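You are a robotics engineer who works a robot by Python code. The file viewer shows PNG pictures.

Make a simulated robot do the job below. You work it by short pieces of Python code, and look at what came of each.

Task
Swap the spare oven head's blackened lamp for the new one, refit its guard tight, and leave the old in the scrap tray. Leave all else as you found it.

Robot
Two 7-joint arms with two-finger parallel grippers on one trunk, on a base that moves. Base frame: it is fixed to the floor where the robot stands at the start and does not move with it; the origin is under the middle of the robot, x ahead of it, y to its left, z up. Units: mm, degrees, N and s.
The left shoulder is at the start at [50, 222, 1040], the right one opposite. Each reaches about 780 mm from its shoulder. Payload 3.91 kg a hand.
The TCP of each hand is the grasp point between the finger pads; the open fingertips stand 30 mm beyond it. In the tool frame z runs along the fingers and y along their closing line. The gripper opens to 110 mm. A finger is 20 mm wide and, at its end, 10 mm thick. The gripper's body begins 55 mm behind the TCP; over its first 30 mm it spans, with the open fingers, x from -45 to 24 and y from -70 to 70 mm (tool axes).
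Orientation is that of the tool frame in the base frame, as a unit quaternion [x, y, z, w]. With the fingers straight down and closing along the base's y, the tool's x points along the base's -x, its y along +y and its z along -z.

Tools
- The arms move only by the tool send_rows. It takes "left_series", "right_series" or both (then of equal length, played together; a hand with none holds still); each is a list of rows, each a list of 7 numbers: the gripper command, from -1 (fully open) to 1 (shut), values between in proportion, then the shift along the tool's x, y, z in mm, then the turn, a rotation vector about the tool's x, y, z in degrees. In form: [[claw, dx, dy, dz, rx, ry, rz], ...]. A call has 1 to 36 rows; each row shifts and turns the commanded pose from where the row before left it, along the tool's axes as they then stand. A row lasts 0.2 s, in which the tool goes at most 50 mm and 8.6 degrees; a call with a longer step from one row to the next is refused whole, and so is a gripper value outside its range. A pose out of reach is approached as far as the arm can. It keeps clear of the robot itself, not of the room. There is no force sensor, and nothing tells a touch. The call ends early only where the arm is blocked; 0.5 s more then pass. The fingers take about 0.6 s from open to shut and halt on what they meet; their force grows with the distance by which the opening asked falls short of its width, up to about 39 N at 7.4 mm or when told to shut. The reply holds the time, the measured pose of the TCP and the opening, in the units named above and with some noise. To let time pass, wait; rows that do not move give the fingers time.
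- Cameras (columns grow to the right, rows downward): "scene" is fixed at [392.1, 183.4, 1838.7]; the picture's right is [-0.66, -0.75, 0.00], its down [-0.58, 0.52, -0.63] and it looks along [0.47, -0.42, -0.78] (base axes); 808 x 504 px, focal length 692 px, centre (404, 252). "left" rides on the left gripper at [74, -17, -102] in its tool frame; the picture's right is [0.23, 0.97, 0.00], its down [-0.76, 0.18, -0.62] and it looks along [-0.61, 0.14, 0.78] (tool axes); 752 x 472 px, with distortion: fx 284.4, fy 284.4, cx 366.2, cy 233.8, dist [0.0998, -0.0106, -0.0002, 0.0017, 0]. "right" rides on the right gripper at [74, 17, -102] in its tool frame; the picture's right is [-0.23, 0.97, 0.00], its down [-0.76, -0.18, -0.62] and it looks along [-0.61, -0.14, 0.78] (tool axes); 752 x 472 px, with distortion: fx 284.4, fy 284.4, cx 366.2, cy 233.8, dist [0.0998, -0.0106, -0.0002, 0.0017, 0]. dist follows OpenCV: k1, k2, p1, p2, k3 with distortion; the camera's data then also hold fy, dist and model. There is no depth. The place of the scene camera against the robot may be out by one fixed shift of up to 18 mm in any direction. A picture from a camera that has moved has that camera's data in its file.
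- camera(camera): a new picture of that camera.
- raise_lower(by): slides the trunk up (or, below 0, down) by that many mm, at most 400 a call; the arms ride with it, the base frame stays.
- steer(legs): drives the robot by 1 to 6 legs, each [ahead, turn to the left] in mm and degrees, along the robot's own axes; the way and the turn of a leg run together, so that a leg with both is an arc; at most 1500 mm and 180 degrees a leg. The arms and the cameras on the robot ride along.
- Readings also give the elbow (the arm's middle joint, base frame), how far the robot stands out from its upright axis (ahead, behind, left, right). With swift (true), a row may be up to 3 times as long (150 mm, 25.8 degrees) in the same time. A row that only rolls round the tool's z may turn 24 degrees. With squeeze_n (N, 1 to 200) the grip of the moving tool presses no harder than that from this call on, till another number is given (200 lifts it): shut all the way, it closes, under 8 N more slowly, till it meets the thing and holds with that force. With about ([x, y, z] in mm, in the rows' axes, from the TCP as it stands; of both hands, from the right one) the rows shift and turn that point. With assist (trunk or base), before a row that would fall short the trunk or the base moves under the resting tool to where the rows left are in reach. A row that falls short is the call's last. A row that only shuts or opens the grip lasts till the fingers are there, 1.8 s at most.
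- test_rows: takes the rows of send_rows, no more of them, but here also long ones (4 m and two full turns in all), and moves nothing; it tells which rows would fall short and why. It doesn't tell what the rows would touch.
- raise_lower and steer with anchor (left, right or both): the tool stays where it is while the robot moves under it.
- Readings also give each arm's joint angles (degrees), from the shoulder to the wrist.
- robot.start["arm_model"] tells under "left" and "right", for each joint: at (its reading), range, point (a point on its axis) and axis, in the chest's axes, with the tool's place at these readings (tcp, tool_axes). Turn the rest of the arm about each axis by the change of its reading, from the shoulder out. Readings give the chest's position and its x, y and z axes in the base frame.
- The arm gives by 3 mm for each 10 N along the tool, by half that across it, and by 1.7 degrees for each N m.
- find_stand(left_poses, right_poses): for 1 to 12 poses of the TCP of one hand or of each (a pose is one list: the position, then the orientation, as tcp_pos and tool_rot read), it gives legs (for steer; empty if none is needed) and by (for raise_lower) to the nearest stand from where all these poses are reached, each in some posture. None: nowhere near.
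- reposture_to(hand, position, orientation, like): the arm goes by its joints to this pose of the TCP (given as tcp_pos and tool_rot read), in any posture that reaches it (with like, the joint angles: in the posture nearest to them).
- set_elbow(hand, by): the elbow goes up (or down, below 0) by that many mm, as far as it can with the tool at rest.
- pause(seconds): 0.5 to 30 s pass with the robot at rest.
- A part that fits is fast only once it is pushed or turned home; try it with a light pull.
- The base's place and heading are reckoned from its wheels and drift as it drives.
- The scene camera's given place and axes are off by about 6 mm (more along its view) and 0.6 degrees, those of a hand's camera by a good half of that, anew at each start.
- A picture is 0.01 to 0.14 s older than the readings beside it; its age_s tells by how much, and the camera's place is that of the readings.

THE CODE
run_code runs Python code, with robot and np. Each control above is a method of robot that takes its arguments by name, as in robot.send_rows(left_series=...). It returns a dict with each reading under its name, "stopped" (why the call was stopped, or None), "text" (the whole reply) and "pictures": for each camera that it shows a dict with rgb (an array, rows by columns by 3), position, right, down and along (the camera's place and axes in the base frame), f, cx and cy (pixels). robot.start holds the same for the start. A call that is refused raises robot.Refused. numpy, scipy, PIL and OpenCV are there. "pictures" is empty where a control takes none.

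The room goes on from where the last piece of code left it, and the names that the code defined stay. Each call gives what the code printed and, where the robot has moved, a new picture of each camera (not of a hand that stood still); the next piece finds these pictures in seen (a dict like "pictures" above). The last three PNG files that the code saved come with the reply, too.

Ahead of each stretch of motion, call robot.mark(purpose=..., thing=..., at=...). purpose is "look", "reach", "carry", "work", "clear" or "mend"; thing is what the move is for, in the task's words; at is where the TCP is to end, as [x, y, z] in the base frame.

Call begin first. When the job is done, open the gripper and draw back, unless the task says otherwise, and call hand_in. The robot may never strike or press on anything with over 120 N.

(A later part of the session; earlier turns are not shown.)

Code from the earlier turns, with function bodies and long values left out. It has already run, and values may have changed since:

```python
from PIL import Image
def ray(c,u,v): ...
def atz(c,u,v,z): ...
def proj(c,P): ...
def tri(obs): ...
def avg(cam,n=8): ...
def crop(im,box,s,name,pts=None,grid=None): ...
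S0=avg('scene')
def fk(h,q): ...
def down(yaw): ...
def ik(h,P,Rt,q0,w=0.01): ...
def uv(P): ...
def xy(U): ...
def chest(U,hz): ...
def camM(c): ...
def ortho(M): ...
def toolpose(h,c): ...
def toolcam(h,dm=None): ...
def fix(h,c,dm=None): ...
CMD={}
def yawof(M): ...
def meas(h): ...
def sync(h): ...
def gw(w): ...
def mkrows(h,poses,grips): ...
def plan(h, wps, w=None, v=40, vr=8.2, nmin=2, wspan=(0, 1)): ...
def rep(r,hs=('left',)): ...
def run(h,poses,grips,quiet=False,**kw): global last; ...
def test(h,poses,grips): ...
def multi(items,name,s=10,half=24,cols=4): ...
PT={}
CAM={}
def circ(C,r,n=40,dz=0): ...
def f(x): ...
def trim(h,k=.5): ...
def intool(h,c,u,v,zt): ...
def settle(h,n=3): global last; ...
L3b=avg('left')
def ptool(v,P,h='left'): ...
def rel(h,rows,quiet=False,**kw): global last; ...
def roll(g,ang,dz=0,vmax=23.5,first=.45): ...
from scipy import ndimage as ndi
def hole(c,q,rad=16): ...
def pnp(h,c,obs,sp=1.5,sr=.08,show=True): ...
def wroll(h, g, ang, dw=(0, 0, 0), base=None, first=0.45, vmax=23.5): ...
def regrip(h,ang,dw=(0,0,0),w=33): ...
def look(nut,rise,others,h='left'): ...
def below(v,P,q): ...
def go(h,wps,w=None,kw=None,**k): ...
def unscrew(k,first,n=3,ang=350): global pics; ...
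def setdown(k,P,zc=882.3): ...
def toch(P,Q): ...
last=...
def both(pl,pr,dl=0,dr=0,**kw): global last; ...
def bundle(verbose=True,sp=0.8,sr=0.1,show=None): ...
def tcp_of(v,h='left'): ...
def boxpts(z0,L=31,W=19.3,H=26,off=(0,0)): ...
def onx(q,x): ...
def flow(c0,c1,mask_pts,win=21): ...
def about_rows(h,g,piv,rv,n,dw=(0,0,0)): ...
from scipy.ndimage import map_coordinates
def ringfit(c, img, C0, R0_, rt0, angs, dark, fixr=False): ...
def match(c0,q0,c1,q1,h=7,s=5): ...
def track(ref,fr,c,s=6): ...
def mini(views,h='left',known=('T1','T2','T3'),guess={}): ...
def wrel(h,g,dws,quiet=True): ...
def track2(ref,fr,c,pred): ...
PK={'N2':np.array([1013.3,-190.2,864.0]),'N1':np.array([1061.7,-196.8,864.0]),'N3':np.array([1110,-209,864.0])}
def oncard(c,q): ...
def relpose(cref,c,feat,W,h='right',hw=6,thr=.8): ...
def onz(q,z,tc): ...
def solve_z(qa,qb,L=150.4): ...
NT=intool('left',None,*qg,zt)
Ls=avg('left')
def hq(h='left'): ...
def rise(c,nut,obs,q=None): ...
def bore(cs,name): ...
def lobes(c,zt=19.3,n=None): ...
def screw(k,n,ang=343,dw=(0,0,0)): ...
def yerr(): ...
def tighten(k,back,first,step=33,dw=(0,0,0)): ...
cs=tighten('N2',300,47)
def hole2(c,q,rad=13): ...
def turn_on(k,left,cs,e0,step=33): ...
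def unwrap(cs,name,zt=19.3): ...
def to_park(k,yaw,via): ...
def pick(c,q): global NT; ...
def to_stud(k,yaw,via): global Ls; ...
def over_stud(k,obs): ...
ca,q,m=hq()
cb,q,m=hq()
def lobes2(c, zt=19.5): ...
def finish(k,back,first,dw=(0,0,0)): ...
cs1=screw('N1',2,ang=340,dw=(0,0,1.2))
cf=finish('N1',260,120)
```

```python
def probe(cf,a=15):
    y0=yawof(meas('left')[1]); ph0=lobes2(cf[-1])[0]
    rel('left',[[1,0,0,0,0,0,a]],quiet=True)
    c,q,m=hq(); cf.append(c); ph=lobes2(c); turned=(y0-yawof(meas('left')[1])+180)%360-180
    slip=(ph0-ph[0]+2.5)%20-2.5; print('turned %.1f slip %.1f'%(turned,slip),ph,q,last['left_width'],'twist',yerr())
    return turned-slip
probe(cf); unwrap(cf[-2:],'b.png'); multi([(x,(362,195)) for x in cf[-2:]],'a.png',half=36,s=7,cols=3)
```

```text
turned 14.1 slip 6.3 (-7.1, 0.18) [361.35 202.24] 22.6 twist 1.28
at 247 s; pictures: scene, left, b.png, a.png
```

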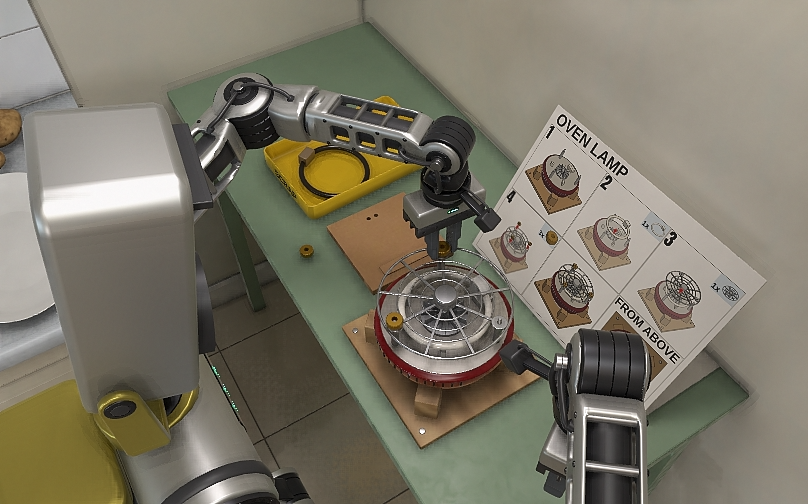

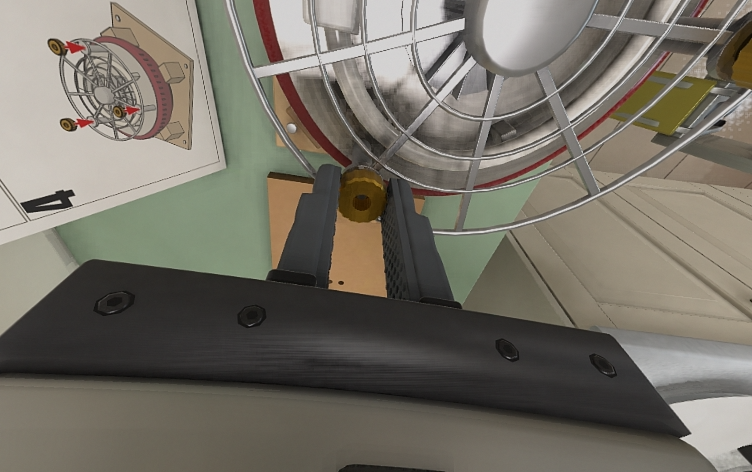

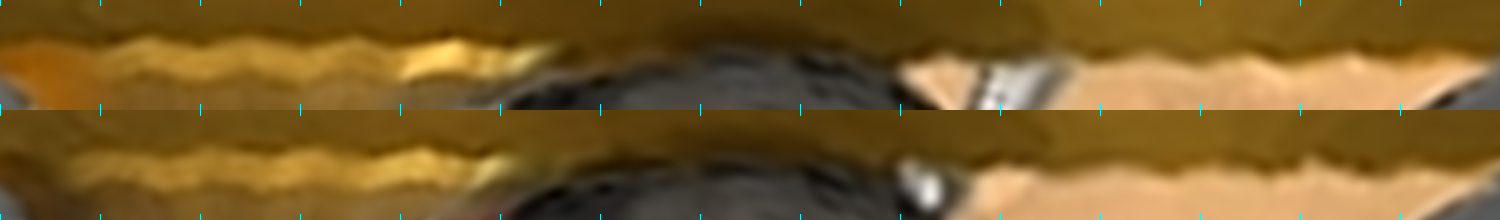

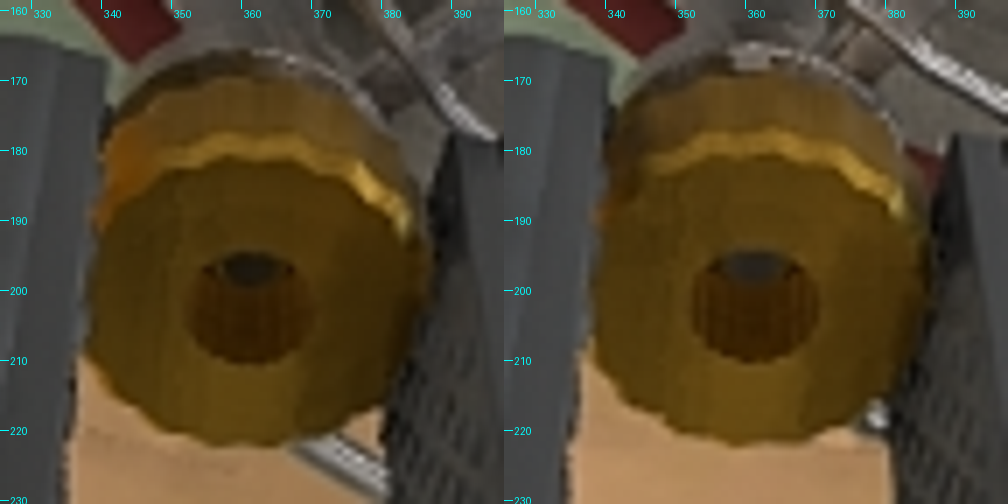

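```python
for i in range(3):
    if probe(cf)<3: break
unwrap(cf[-4:],'b.png')
```

```text
turned 15.7 slip 15.2 (-2.3, 0.2) [361.2 202.3] 23.6 twist 0.6
at 248 s; pictures: scene, left, b.png
```

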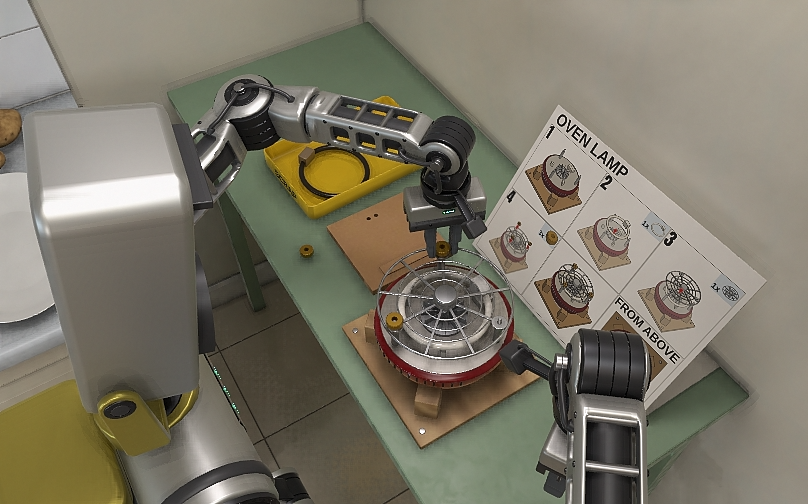

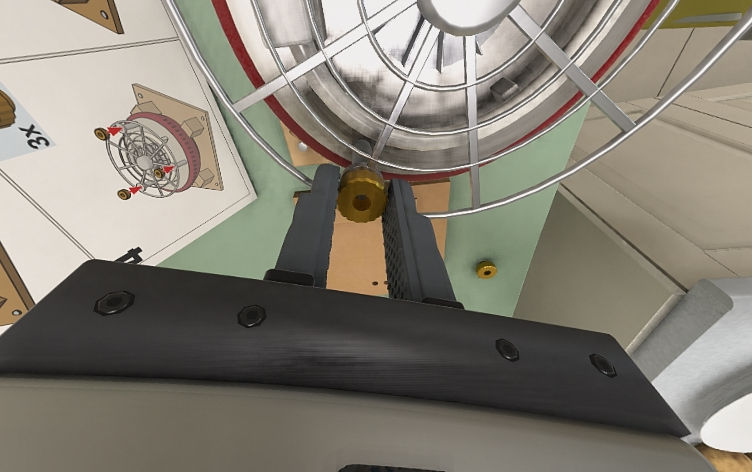

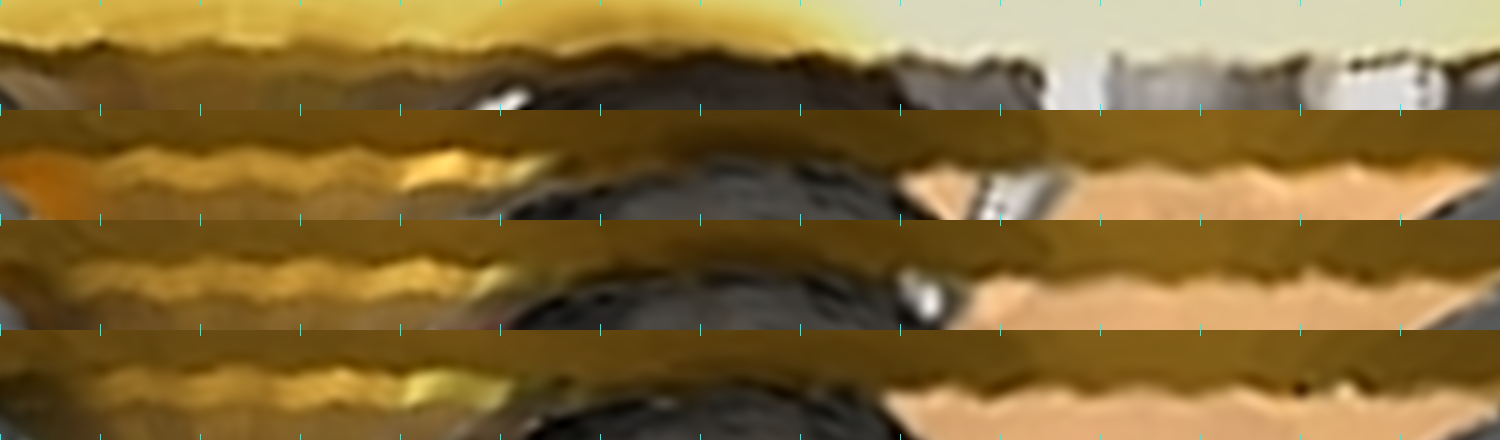

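```python
robot.mark(purpose="clear",thing="far thumb nut",at=[859,-305,1070])
rel('left',[[gw(35),0,0,0,0,0,0]],quiet=True)
PK['N3']=np.array([1108.8,-208.8,864.3])
Lp,qp=to_park('N3',80,[((915,-290,1078),.15),((1070,-225,1052),.62)])
```

```text
left t 252.0 stop None cam-tcp [1109.86 -210.32  914.34] yaw 80.2 read [1108.7, -210.3, 914.0] err [ 1.06 -1.52 -0.66] [ 0.26 -0.11  0.18] w 34.5 q [96.6, 78.9, -106.5, 117.4, -93.3, 80.9, 38.4]
  ! left joints allow a turn about the tool's z of: [210.0, -130.0]
[363.84 171.54] [363.18 173.01] [1108.48 -209.71  864.3 ]
at 252 s; pictures: scene, left, a.png
```

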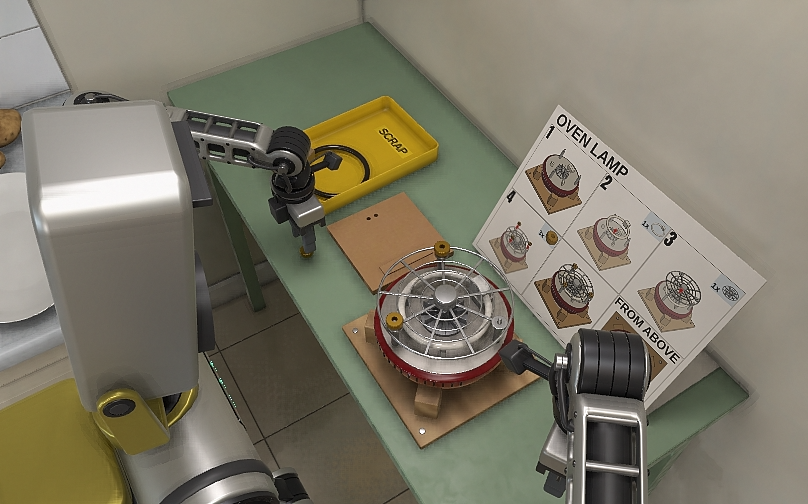

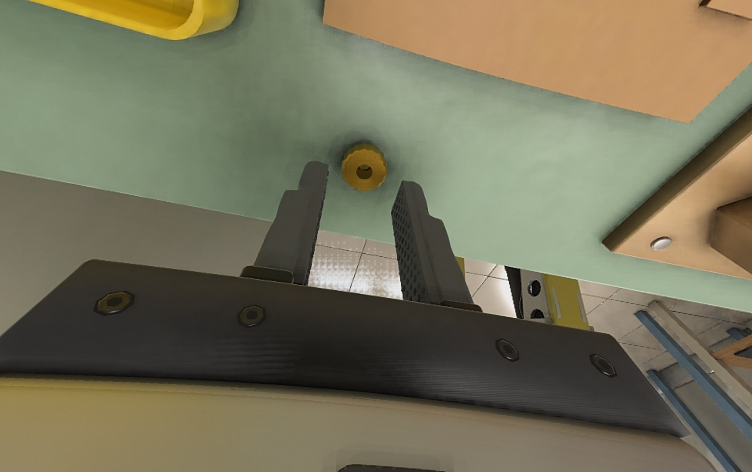

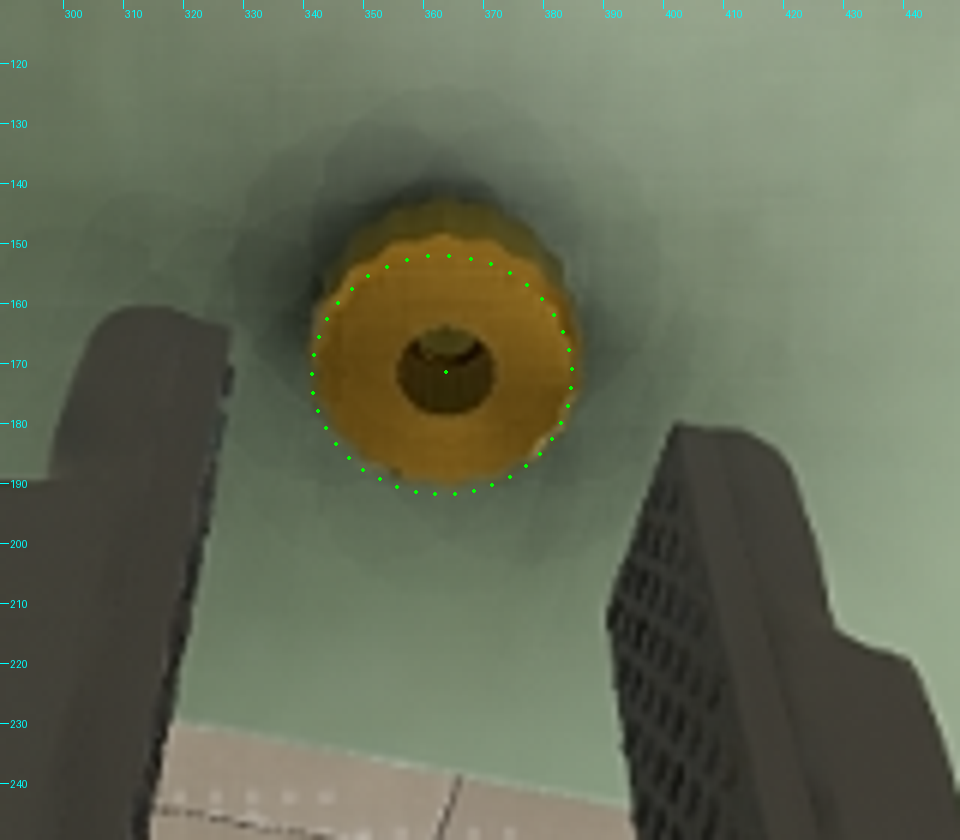

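```python
pick(Lp,qp)
robot.mark(purpose="carry",thing="last thumb nut to the third stud",at=[712,-277,1040])
to_stud('T3',194,[((980,-230,1086),.5),((790,-265,1090),.88)])
```

```text
[-0.04  1.5  30.37]
[360.76 197.87] [1108.27 -207.77  885.51] [ 1.04 -0.33 20.36]
held [361.7  198.95] [ 0.56  0.23 20.36] 23.7
left t 257.4 stop None cam-tcp [ 710.49 -277.47 1073.48] yaw -166.0 read [709.6, -277.7, 1074.8] err [-1.1  -0.73 -0.52] [ 0.12 -0.21 -0.  ] w 23.7 q [111.1, 0.3, -101.5, 61.4, -66.2, 90.7, 172.7]
  ! left joints allow a turn about the tool's z of: [340.0, 0.0]
s1 [389.49 153.71]
T3 [361.05 158.24]
at 257 s; pictures: scene, left, a.png
```

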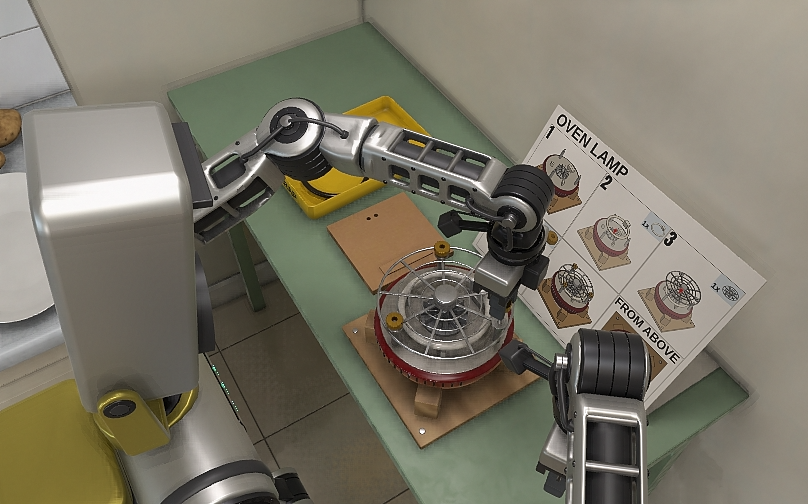

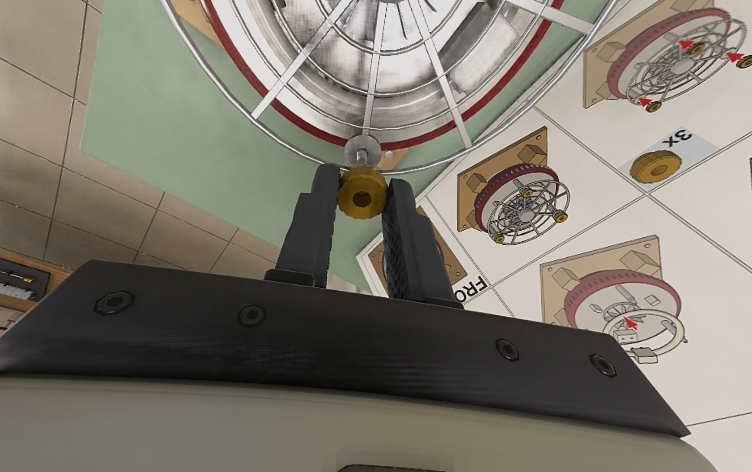

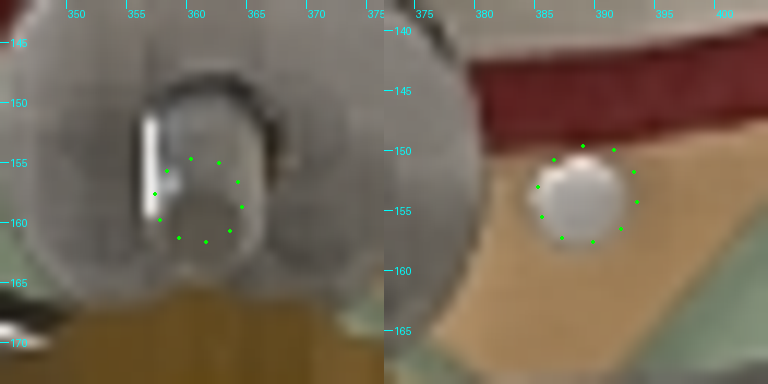

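```python
Lt=over_stud('T3',[(PT['T3'],(361.3,160.8)),(PT['s1'],(388.7,154.2))])
```

```text
pnp tcp [ 711.62 -276.83 1073.21] d [ 1.14  0.63 -0.26 -0.09  0.02  0.01] res [-0.28 -0.35  0.54  0.51]
tip in tool [-0.23 -0.12 63.48]
left t 258.5 stop None cam-tcp [ 710.58 -275.84 1047.4 ] yaw -170.0 read [711.3, -276.7, 1048.1] err [-0.6   0.88  0.04] [-0.32  0.11 -0.02] w 23.7 q [108.9, 1.4, -102.4, 64.7, -68.2, 87.5, 170.3]
  ! left joints allow a turn about the tool's z of: [340.0, 0.0]
at 258 s; pictures: scene, left, a.png
```

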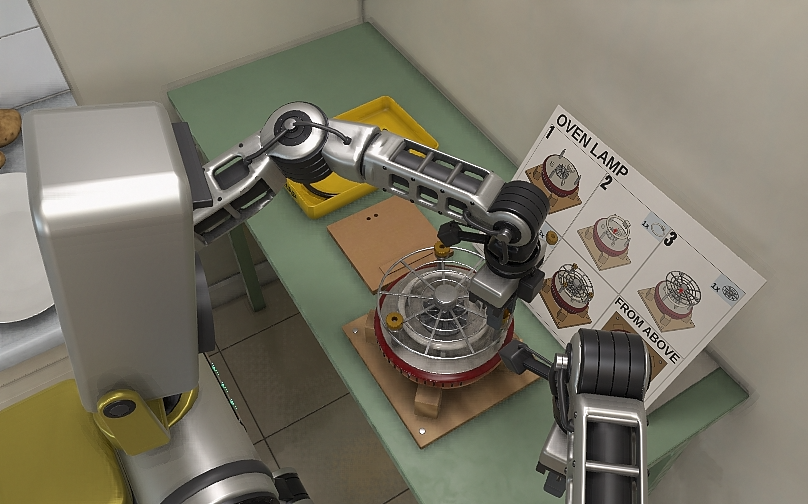

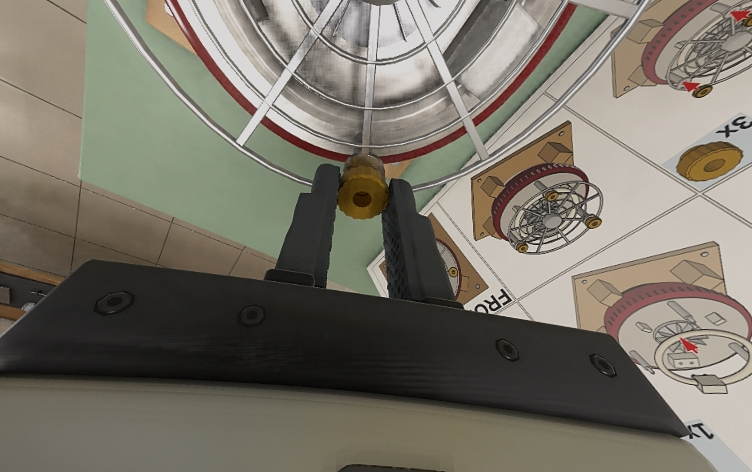

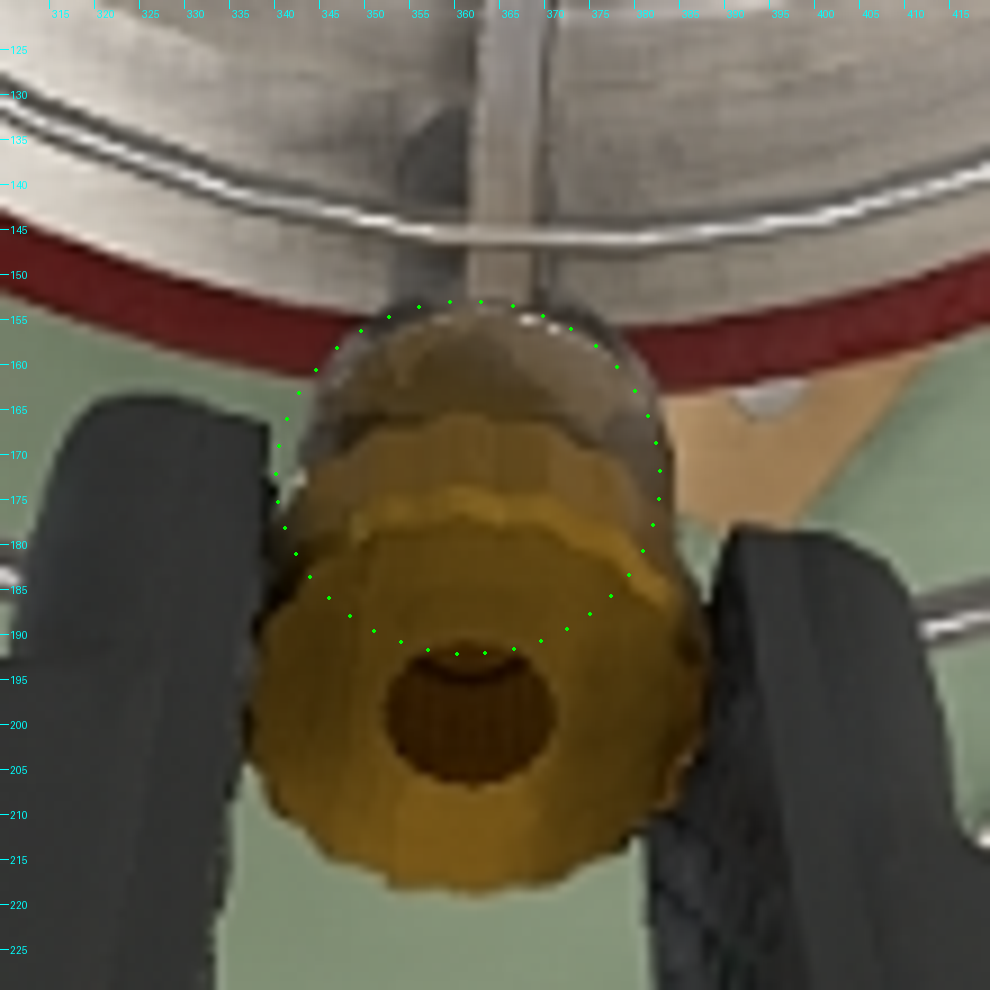

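```python
robot.mark(purpose="work",thing="third thumb nut (screw down)",at=[712,-277,1037])
rel('left',[[1,-.6,.7,2,0,0,0],[1,0,0,4,0,0,0],[1,0,0,2.8,0,0,0]],quiet=True)
ca,q,m=hq(); print(q,m-PT['N3'])
rel('left',roll(1,339,1.0))
cb,q,m=hq(); print(q,m-PT['N3'])
multi([(ca,(362,192)),(cb,(362,192))],'a.png',half=45,s=7,cols=2); bore([L3b,ca,cb],'b.png')
```

```text
[361.8  198.69] [-0.63 -0.07 23.77]
left t 262.8 stop None cam-tcp [ 709.81 -277.15 1039.44] yaw -149.2 read [709.6, -277.0, 1040.5] err [-0.9   0.36  1.88] [ 0.02 -0.04 -0.21] w 23.6 q [97.7, 2.0, -85.7, 64.4, -85.1, 97.3, -166.6]
  ! left joints allow a turn about the tool's z of: [0.0, -340.0]
[361.7  198.79] [-1.86 -0.31 22.54]
at 263 s; pictures: scene, left, a.png, b.png
```

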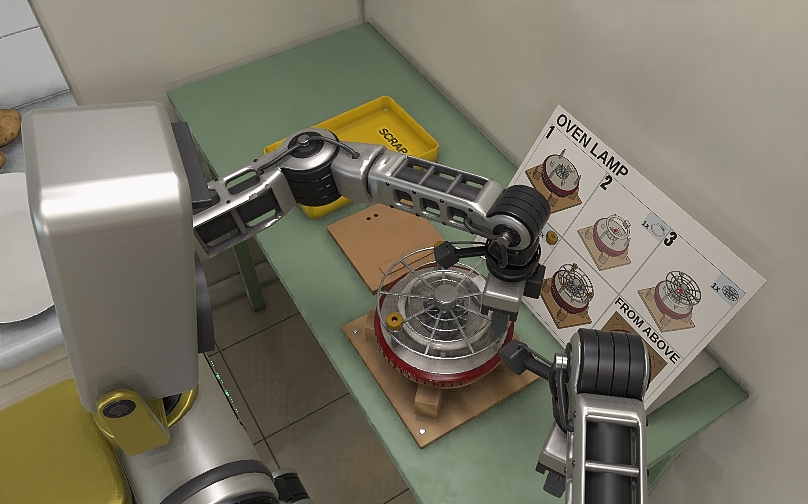

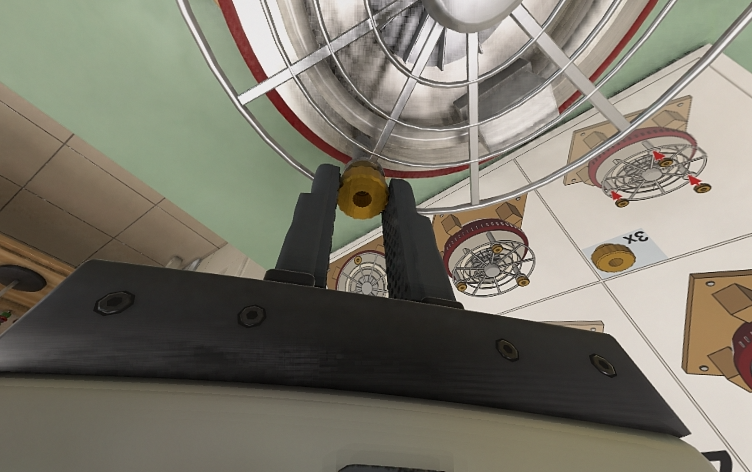

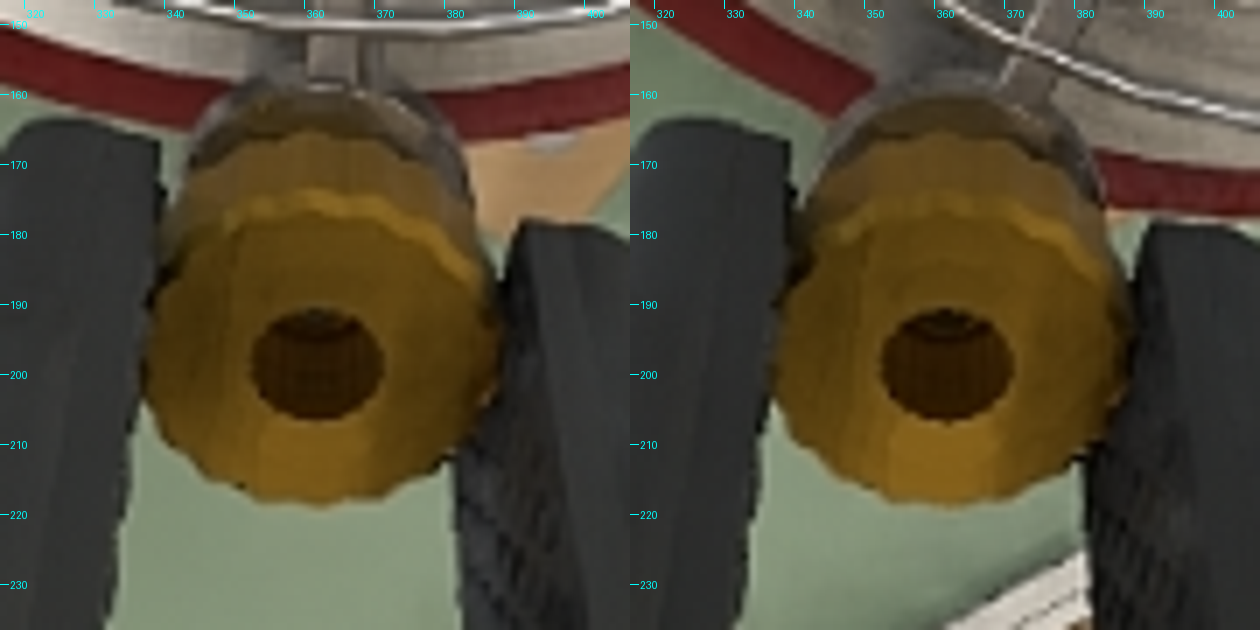

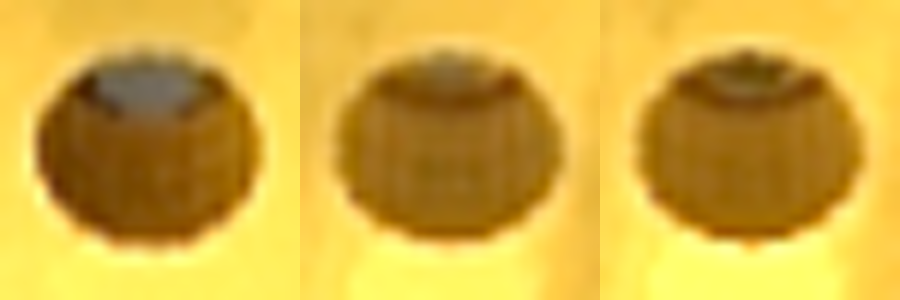

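```python
cs3=screw('N3',2,ang=339,dw=(0,0,1.2))
cf=finish('N3',260,125)
bore([L3b]+cs3[1::2]+cf[-1:],'c.png'); unwrap(cs3[-1:]+cf,'b.png')
```

```text
grip [361.86 198.24] [-2.53 -0.27 22.82] 23.1 (4.5, np.float64(0.12)) (4.3, np.float64(0.1))
end  [361.81 198.07] [-1.18 -0.8  22.2 ] 22.3 (-1.6, np.float64(0.12)) (-1.4, np.float64(0.09)) yaw err -0.1
grip [361.47 200.97] [-0.15  0.12 20.55] 23.8 (-2.8, np.float64(0.11)) (-2.6, np.float64(0.09))
end  [361.48 201.02] [-1.07 -0.3  19.22] 23.8 (-2.5, np.float64(0.12)) (-2.1, np.float64(0.09)) yaw err -0.1
grip [361.53 200.15] [-0.66  0.03 19.89] 23.7 (-3.0, 0.29) 0.04
125 [360.49 204.16] 22.5 (0.4, 0.16) 0.66
at 285 s; pictures: scene, left, c.png, b.png
```

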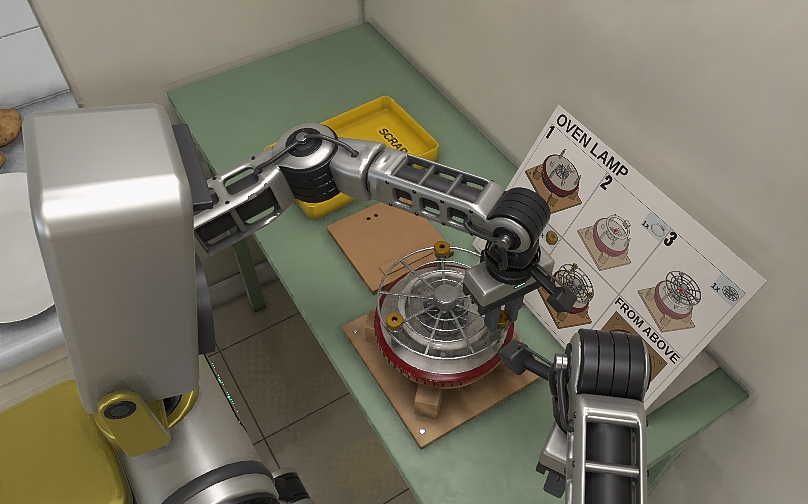

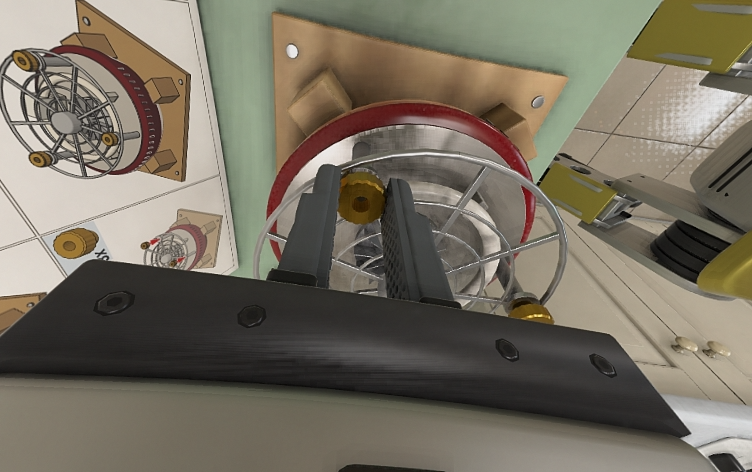

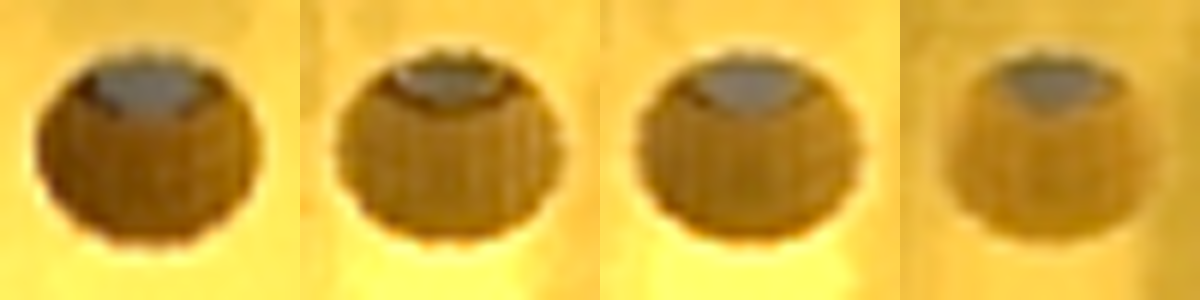

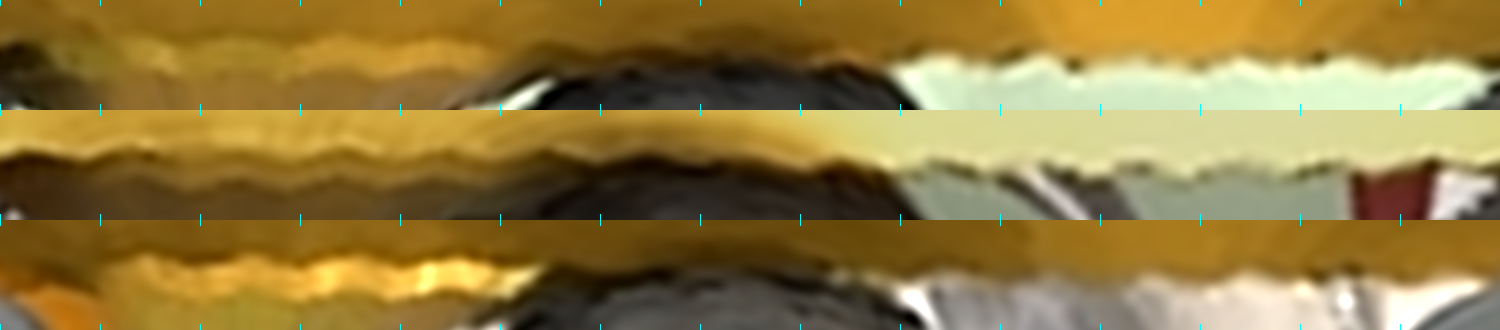

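```python
for i in range(4):
    g=probe(cf)
    if g<3 and (last['left_width']>23.2 or i>=2): break
unwrap(cf[-4:],'b.png'); multi([(x,(362,195)) for x in cf[-3:]],'a.png',half=36,s=7,cols=3)
```

```text
turned 15.3 slip 10.2 (-9.8, 0.06) [360.41 204.81] 23.3 twist 0.43
turned 15.2 slip 15.9 (-5.7, 0.15) [360.97 202.44] 23.7 twist 0.18
at 286 s; pictures: scene, left, b.png, a.png
```

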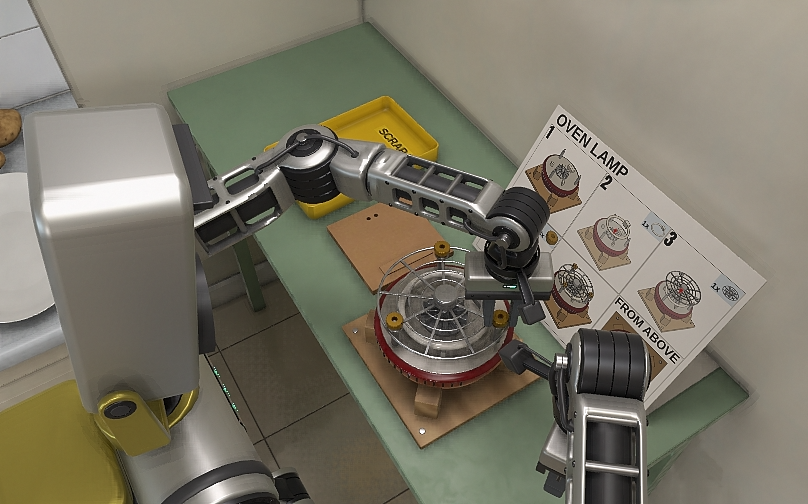

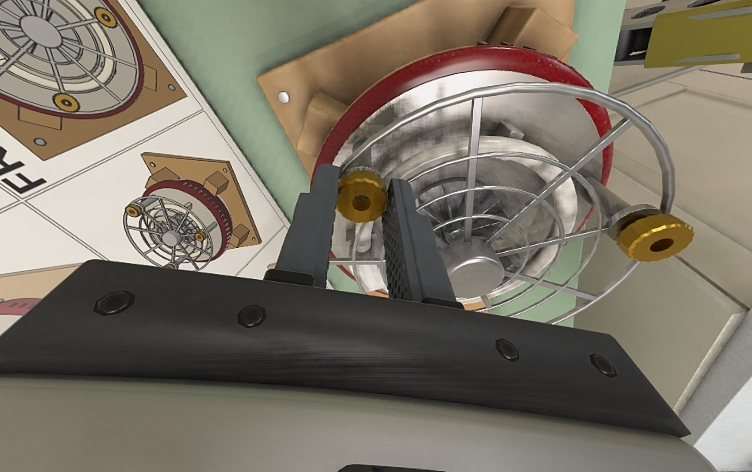

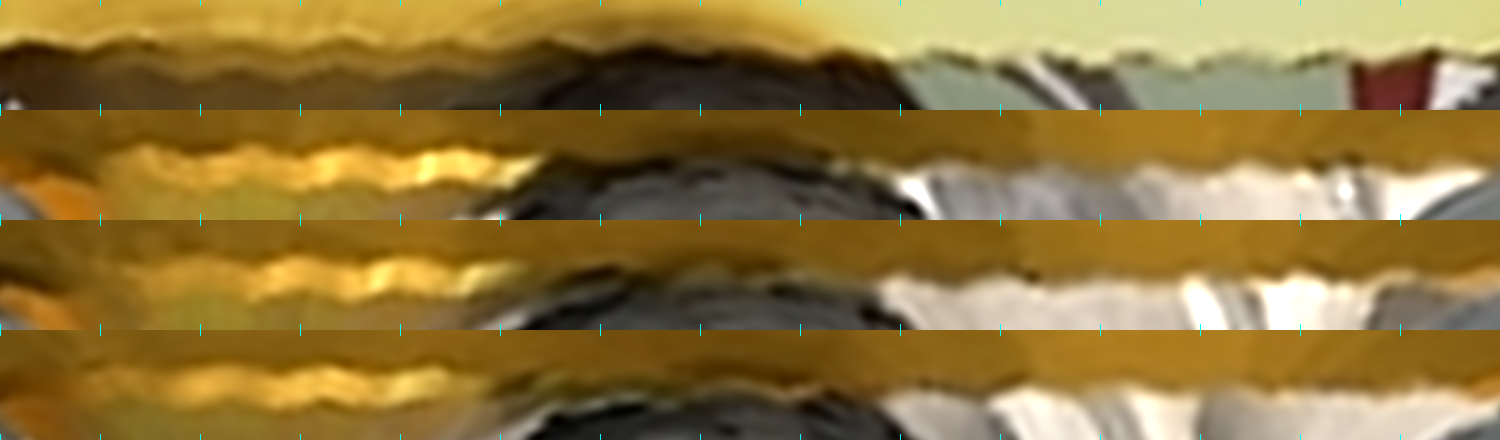

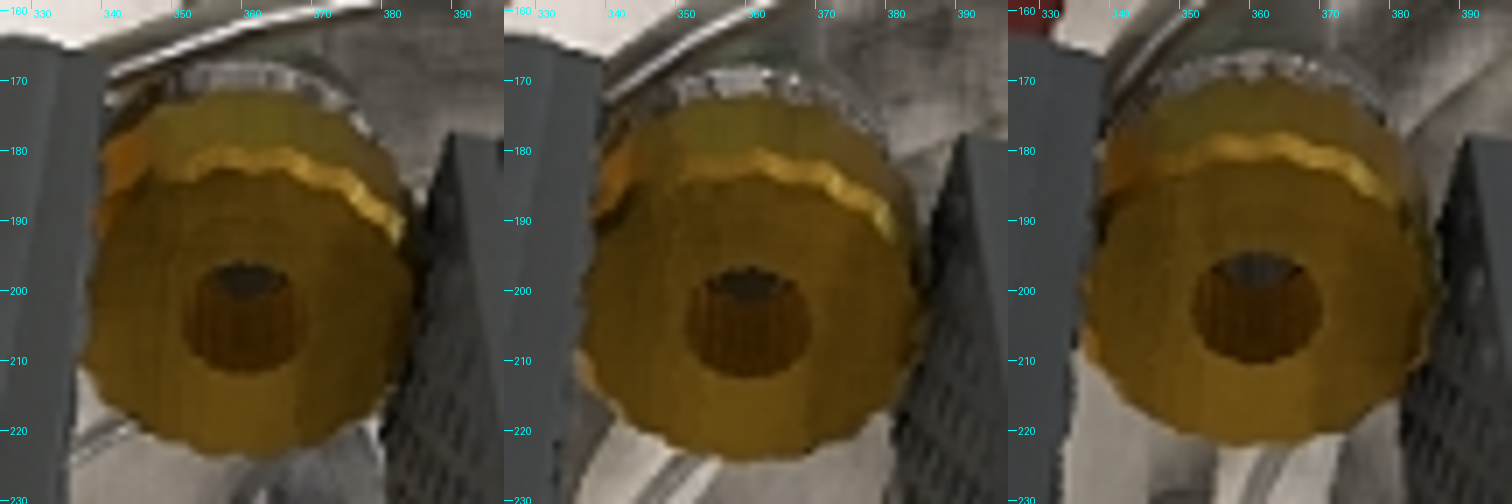

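```python
robot.mark(purpose="clear",thing="guard's thumb nuts, job done",at=[830,-170,1230])
rel('left',[[gw(36),0,0,0,0,0,0]],quiet=True)
trim('left',.7); p=CMD['left'][0]
go('left',[((p[0],p[1],1072),0),((760,-230,1165),-12),((830,-170,1230),-30)],w=110,v=40,wspan=(.25,1))
LF=avg('left'); SF=avg('scene')
crop(SF,(250,80,560,455),4,'a.png')
A=Image.fromarray(S0['rgb']).crop((370,230,525,390)).resize((775,800),Image.BICUBIC); B=Image.fromarray(SF['rgb']).crop((370,230,525,390)).resize((775,800),Image.BICUBIC)
O=Image.new('RGB',(1550,800)); O.paste(A,(0,0)); O.paste(B,(775,0)); O.save('b.png')
for n,q in dict(N1=(441.4,245.8),N2=(393.8,318.4),N3=(500,315.7),knob=(445,293),tray1=(310,213),tray2=(387,97),board=(327,227),board2=(403,192),card=(631,422),card2=(559,106),screw=(422,430)).items():
    u,v=match(S0,q,SF,q,h=7,s=4); print(n,(u-q).round(2),round(v,2))
```

```text
left t 288.8 stop None cam-tcp [ 829.37 -169.39 1230.67] yaw -74.5 read [830.1, -169.7, 1230.0] err [-0.63  0.61  0.67] [-0.23  0.3  -0.43] w 109.6 q [130.7, 23.5, -89.8, 89.5, -52.1, 105.3, -83.5]
  ! left joints allow a turn about the tool's z of: [90.0, -290.0]
N1 [ 0.06 -0.06] 0.96
N2 [-1.12  0.38] 0.54
N3 [-0.06  0.  ] 0.97
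knob [ 0.06 -0.19] 0.99
tray1 [ 0.   -0.12] 0.99
tray2 [ 3.38 -1.56] 0.25
board [0. 0.] 1.0
board2 [-5.24  4.56] 0.51
card [-0.12  3.56] 0.67
card2 [ 0.   -0.06] 1.0
screw [0.   0.06] 0.98
at 289 s; pictures: scene, left, a.png, b.png
```

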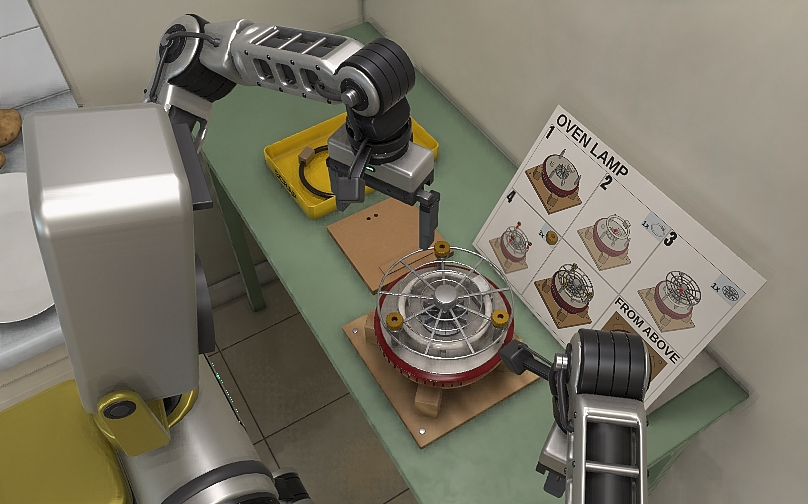

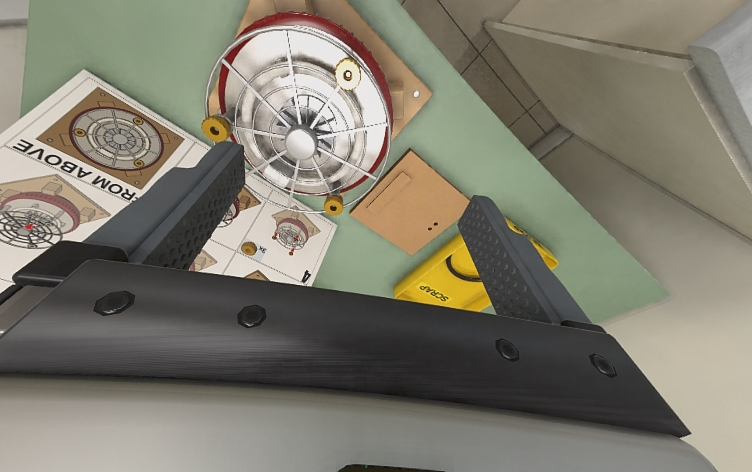

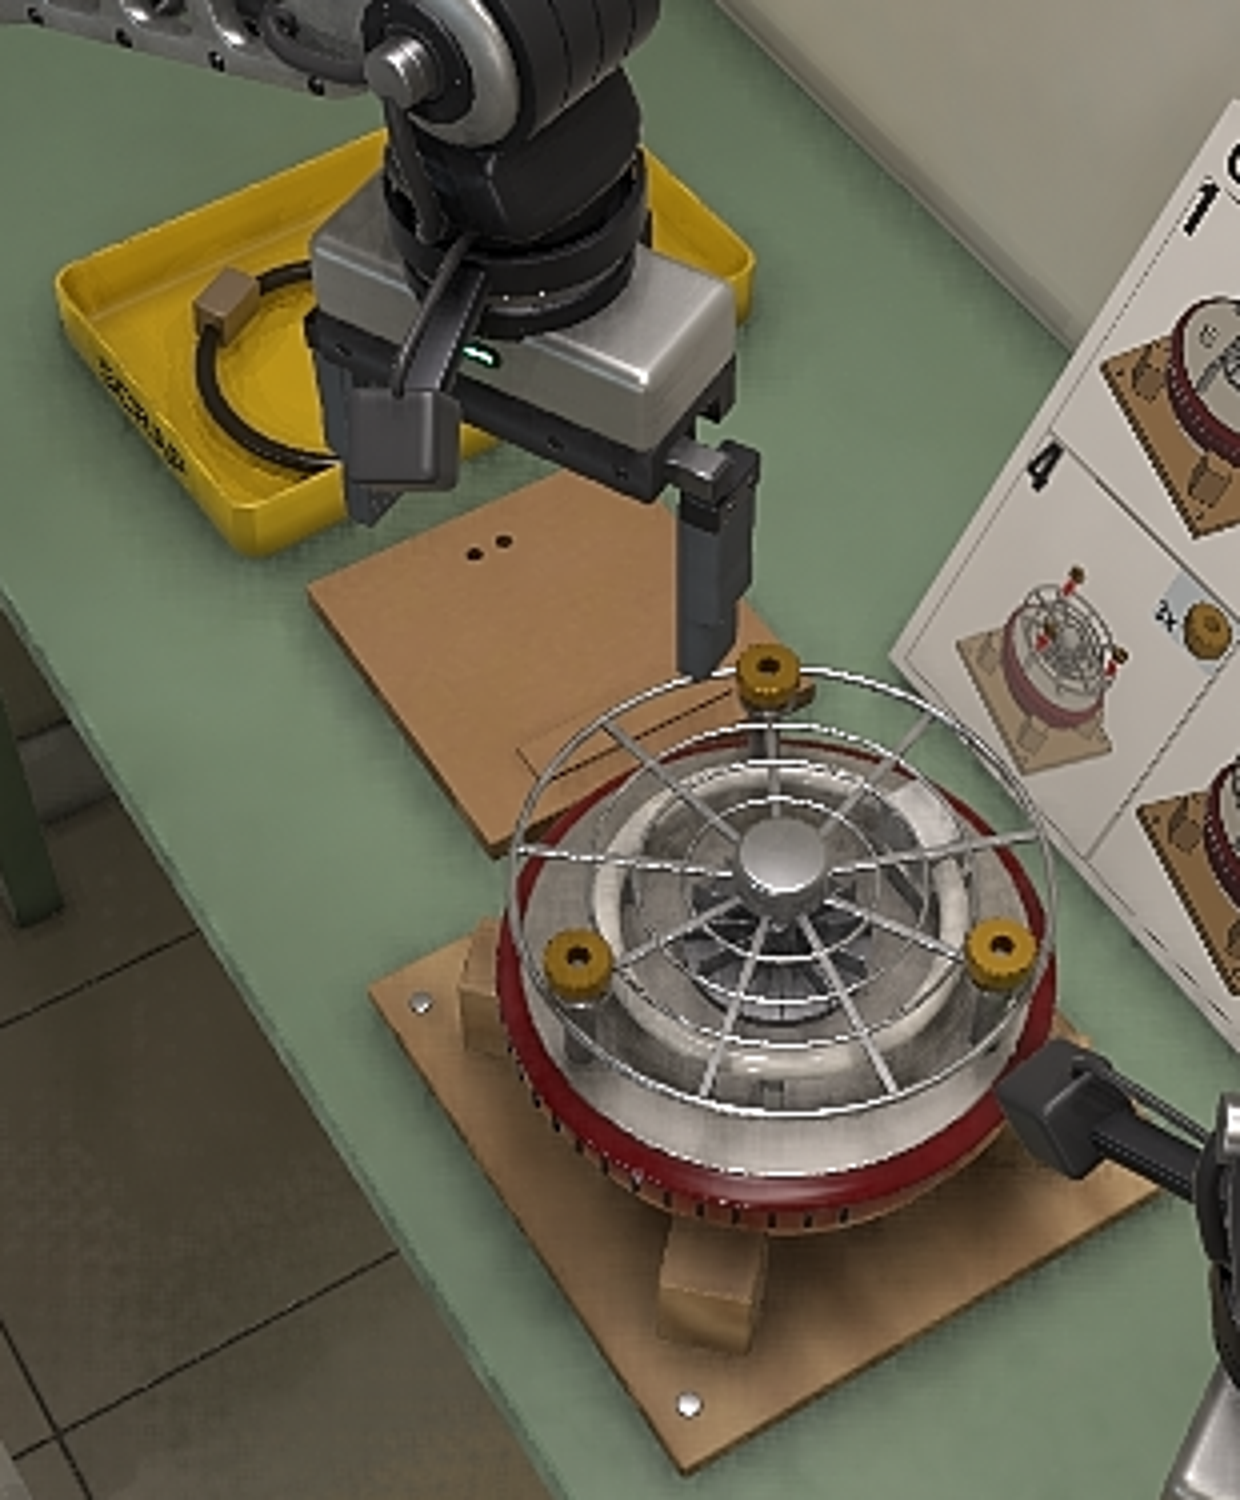

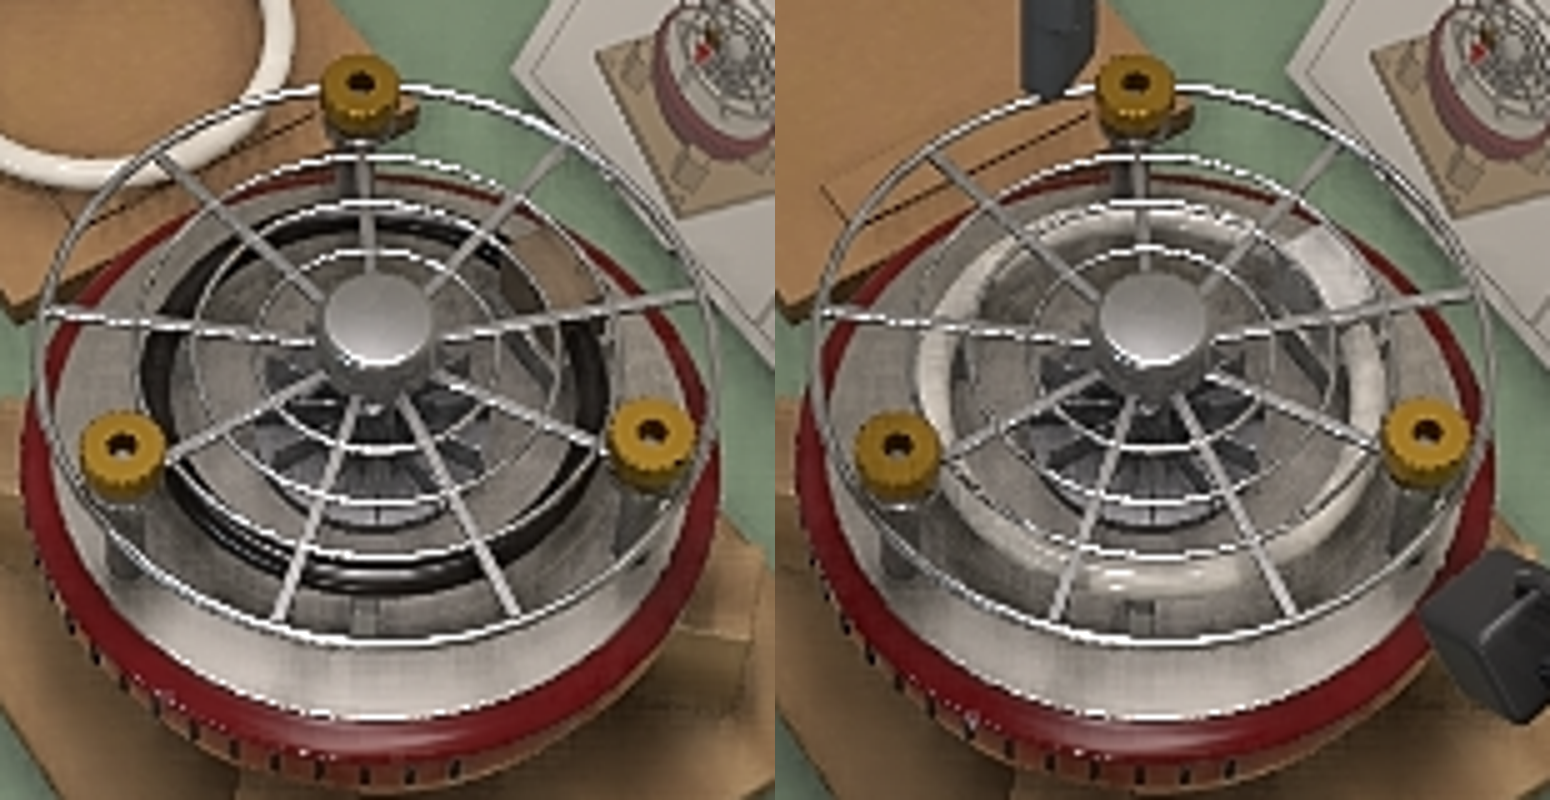

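Request:
hand_in()

```text
Handed in.
```

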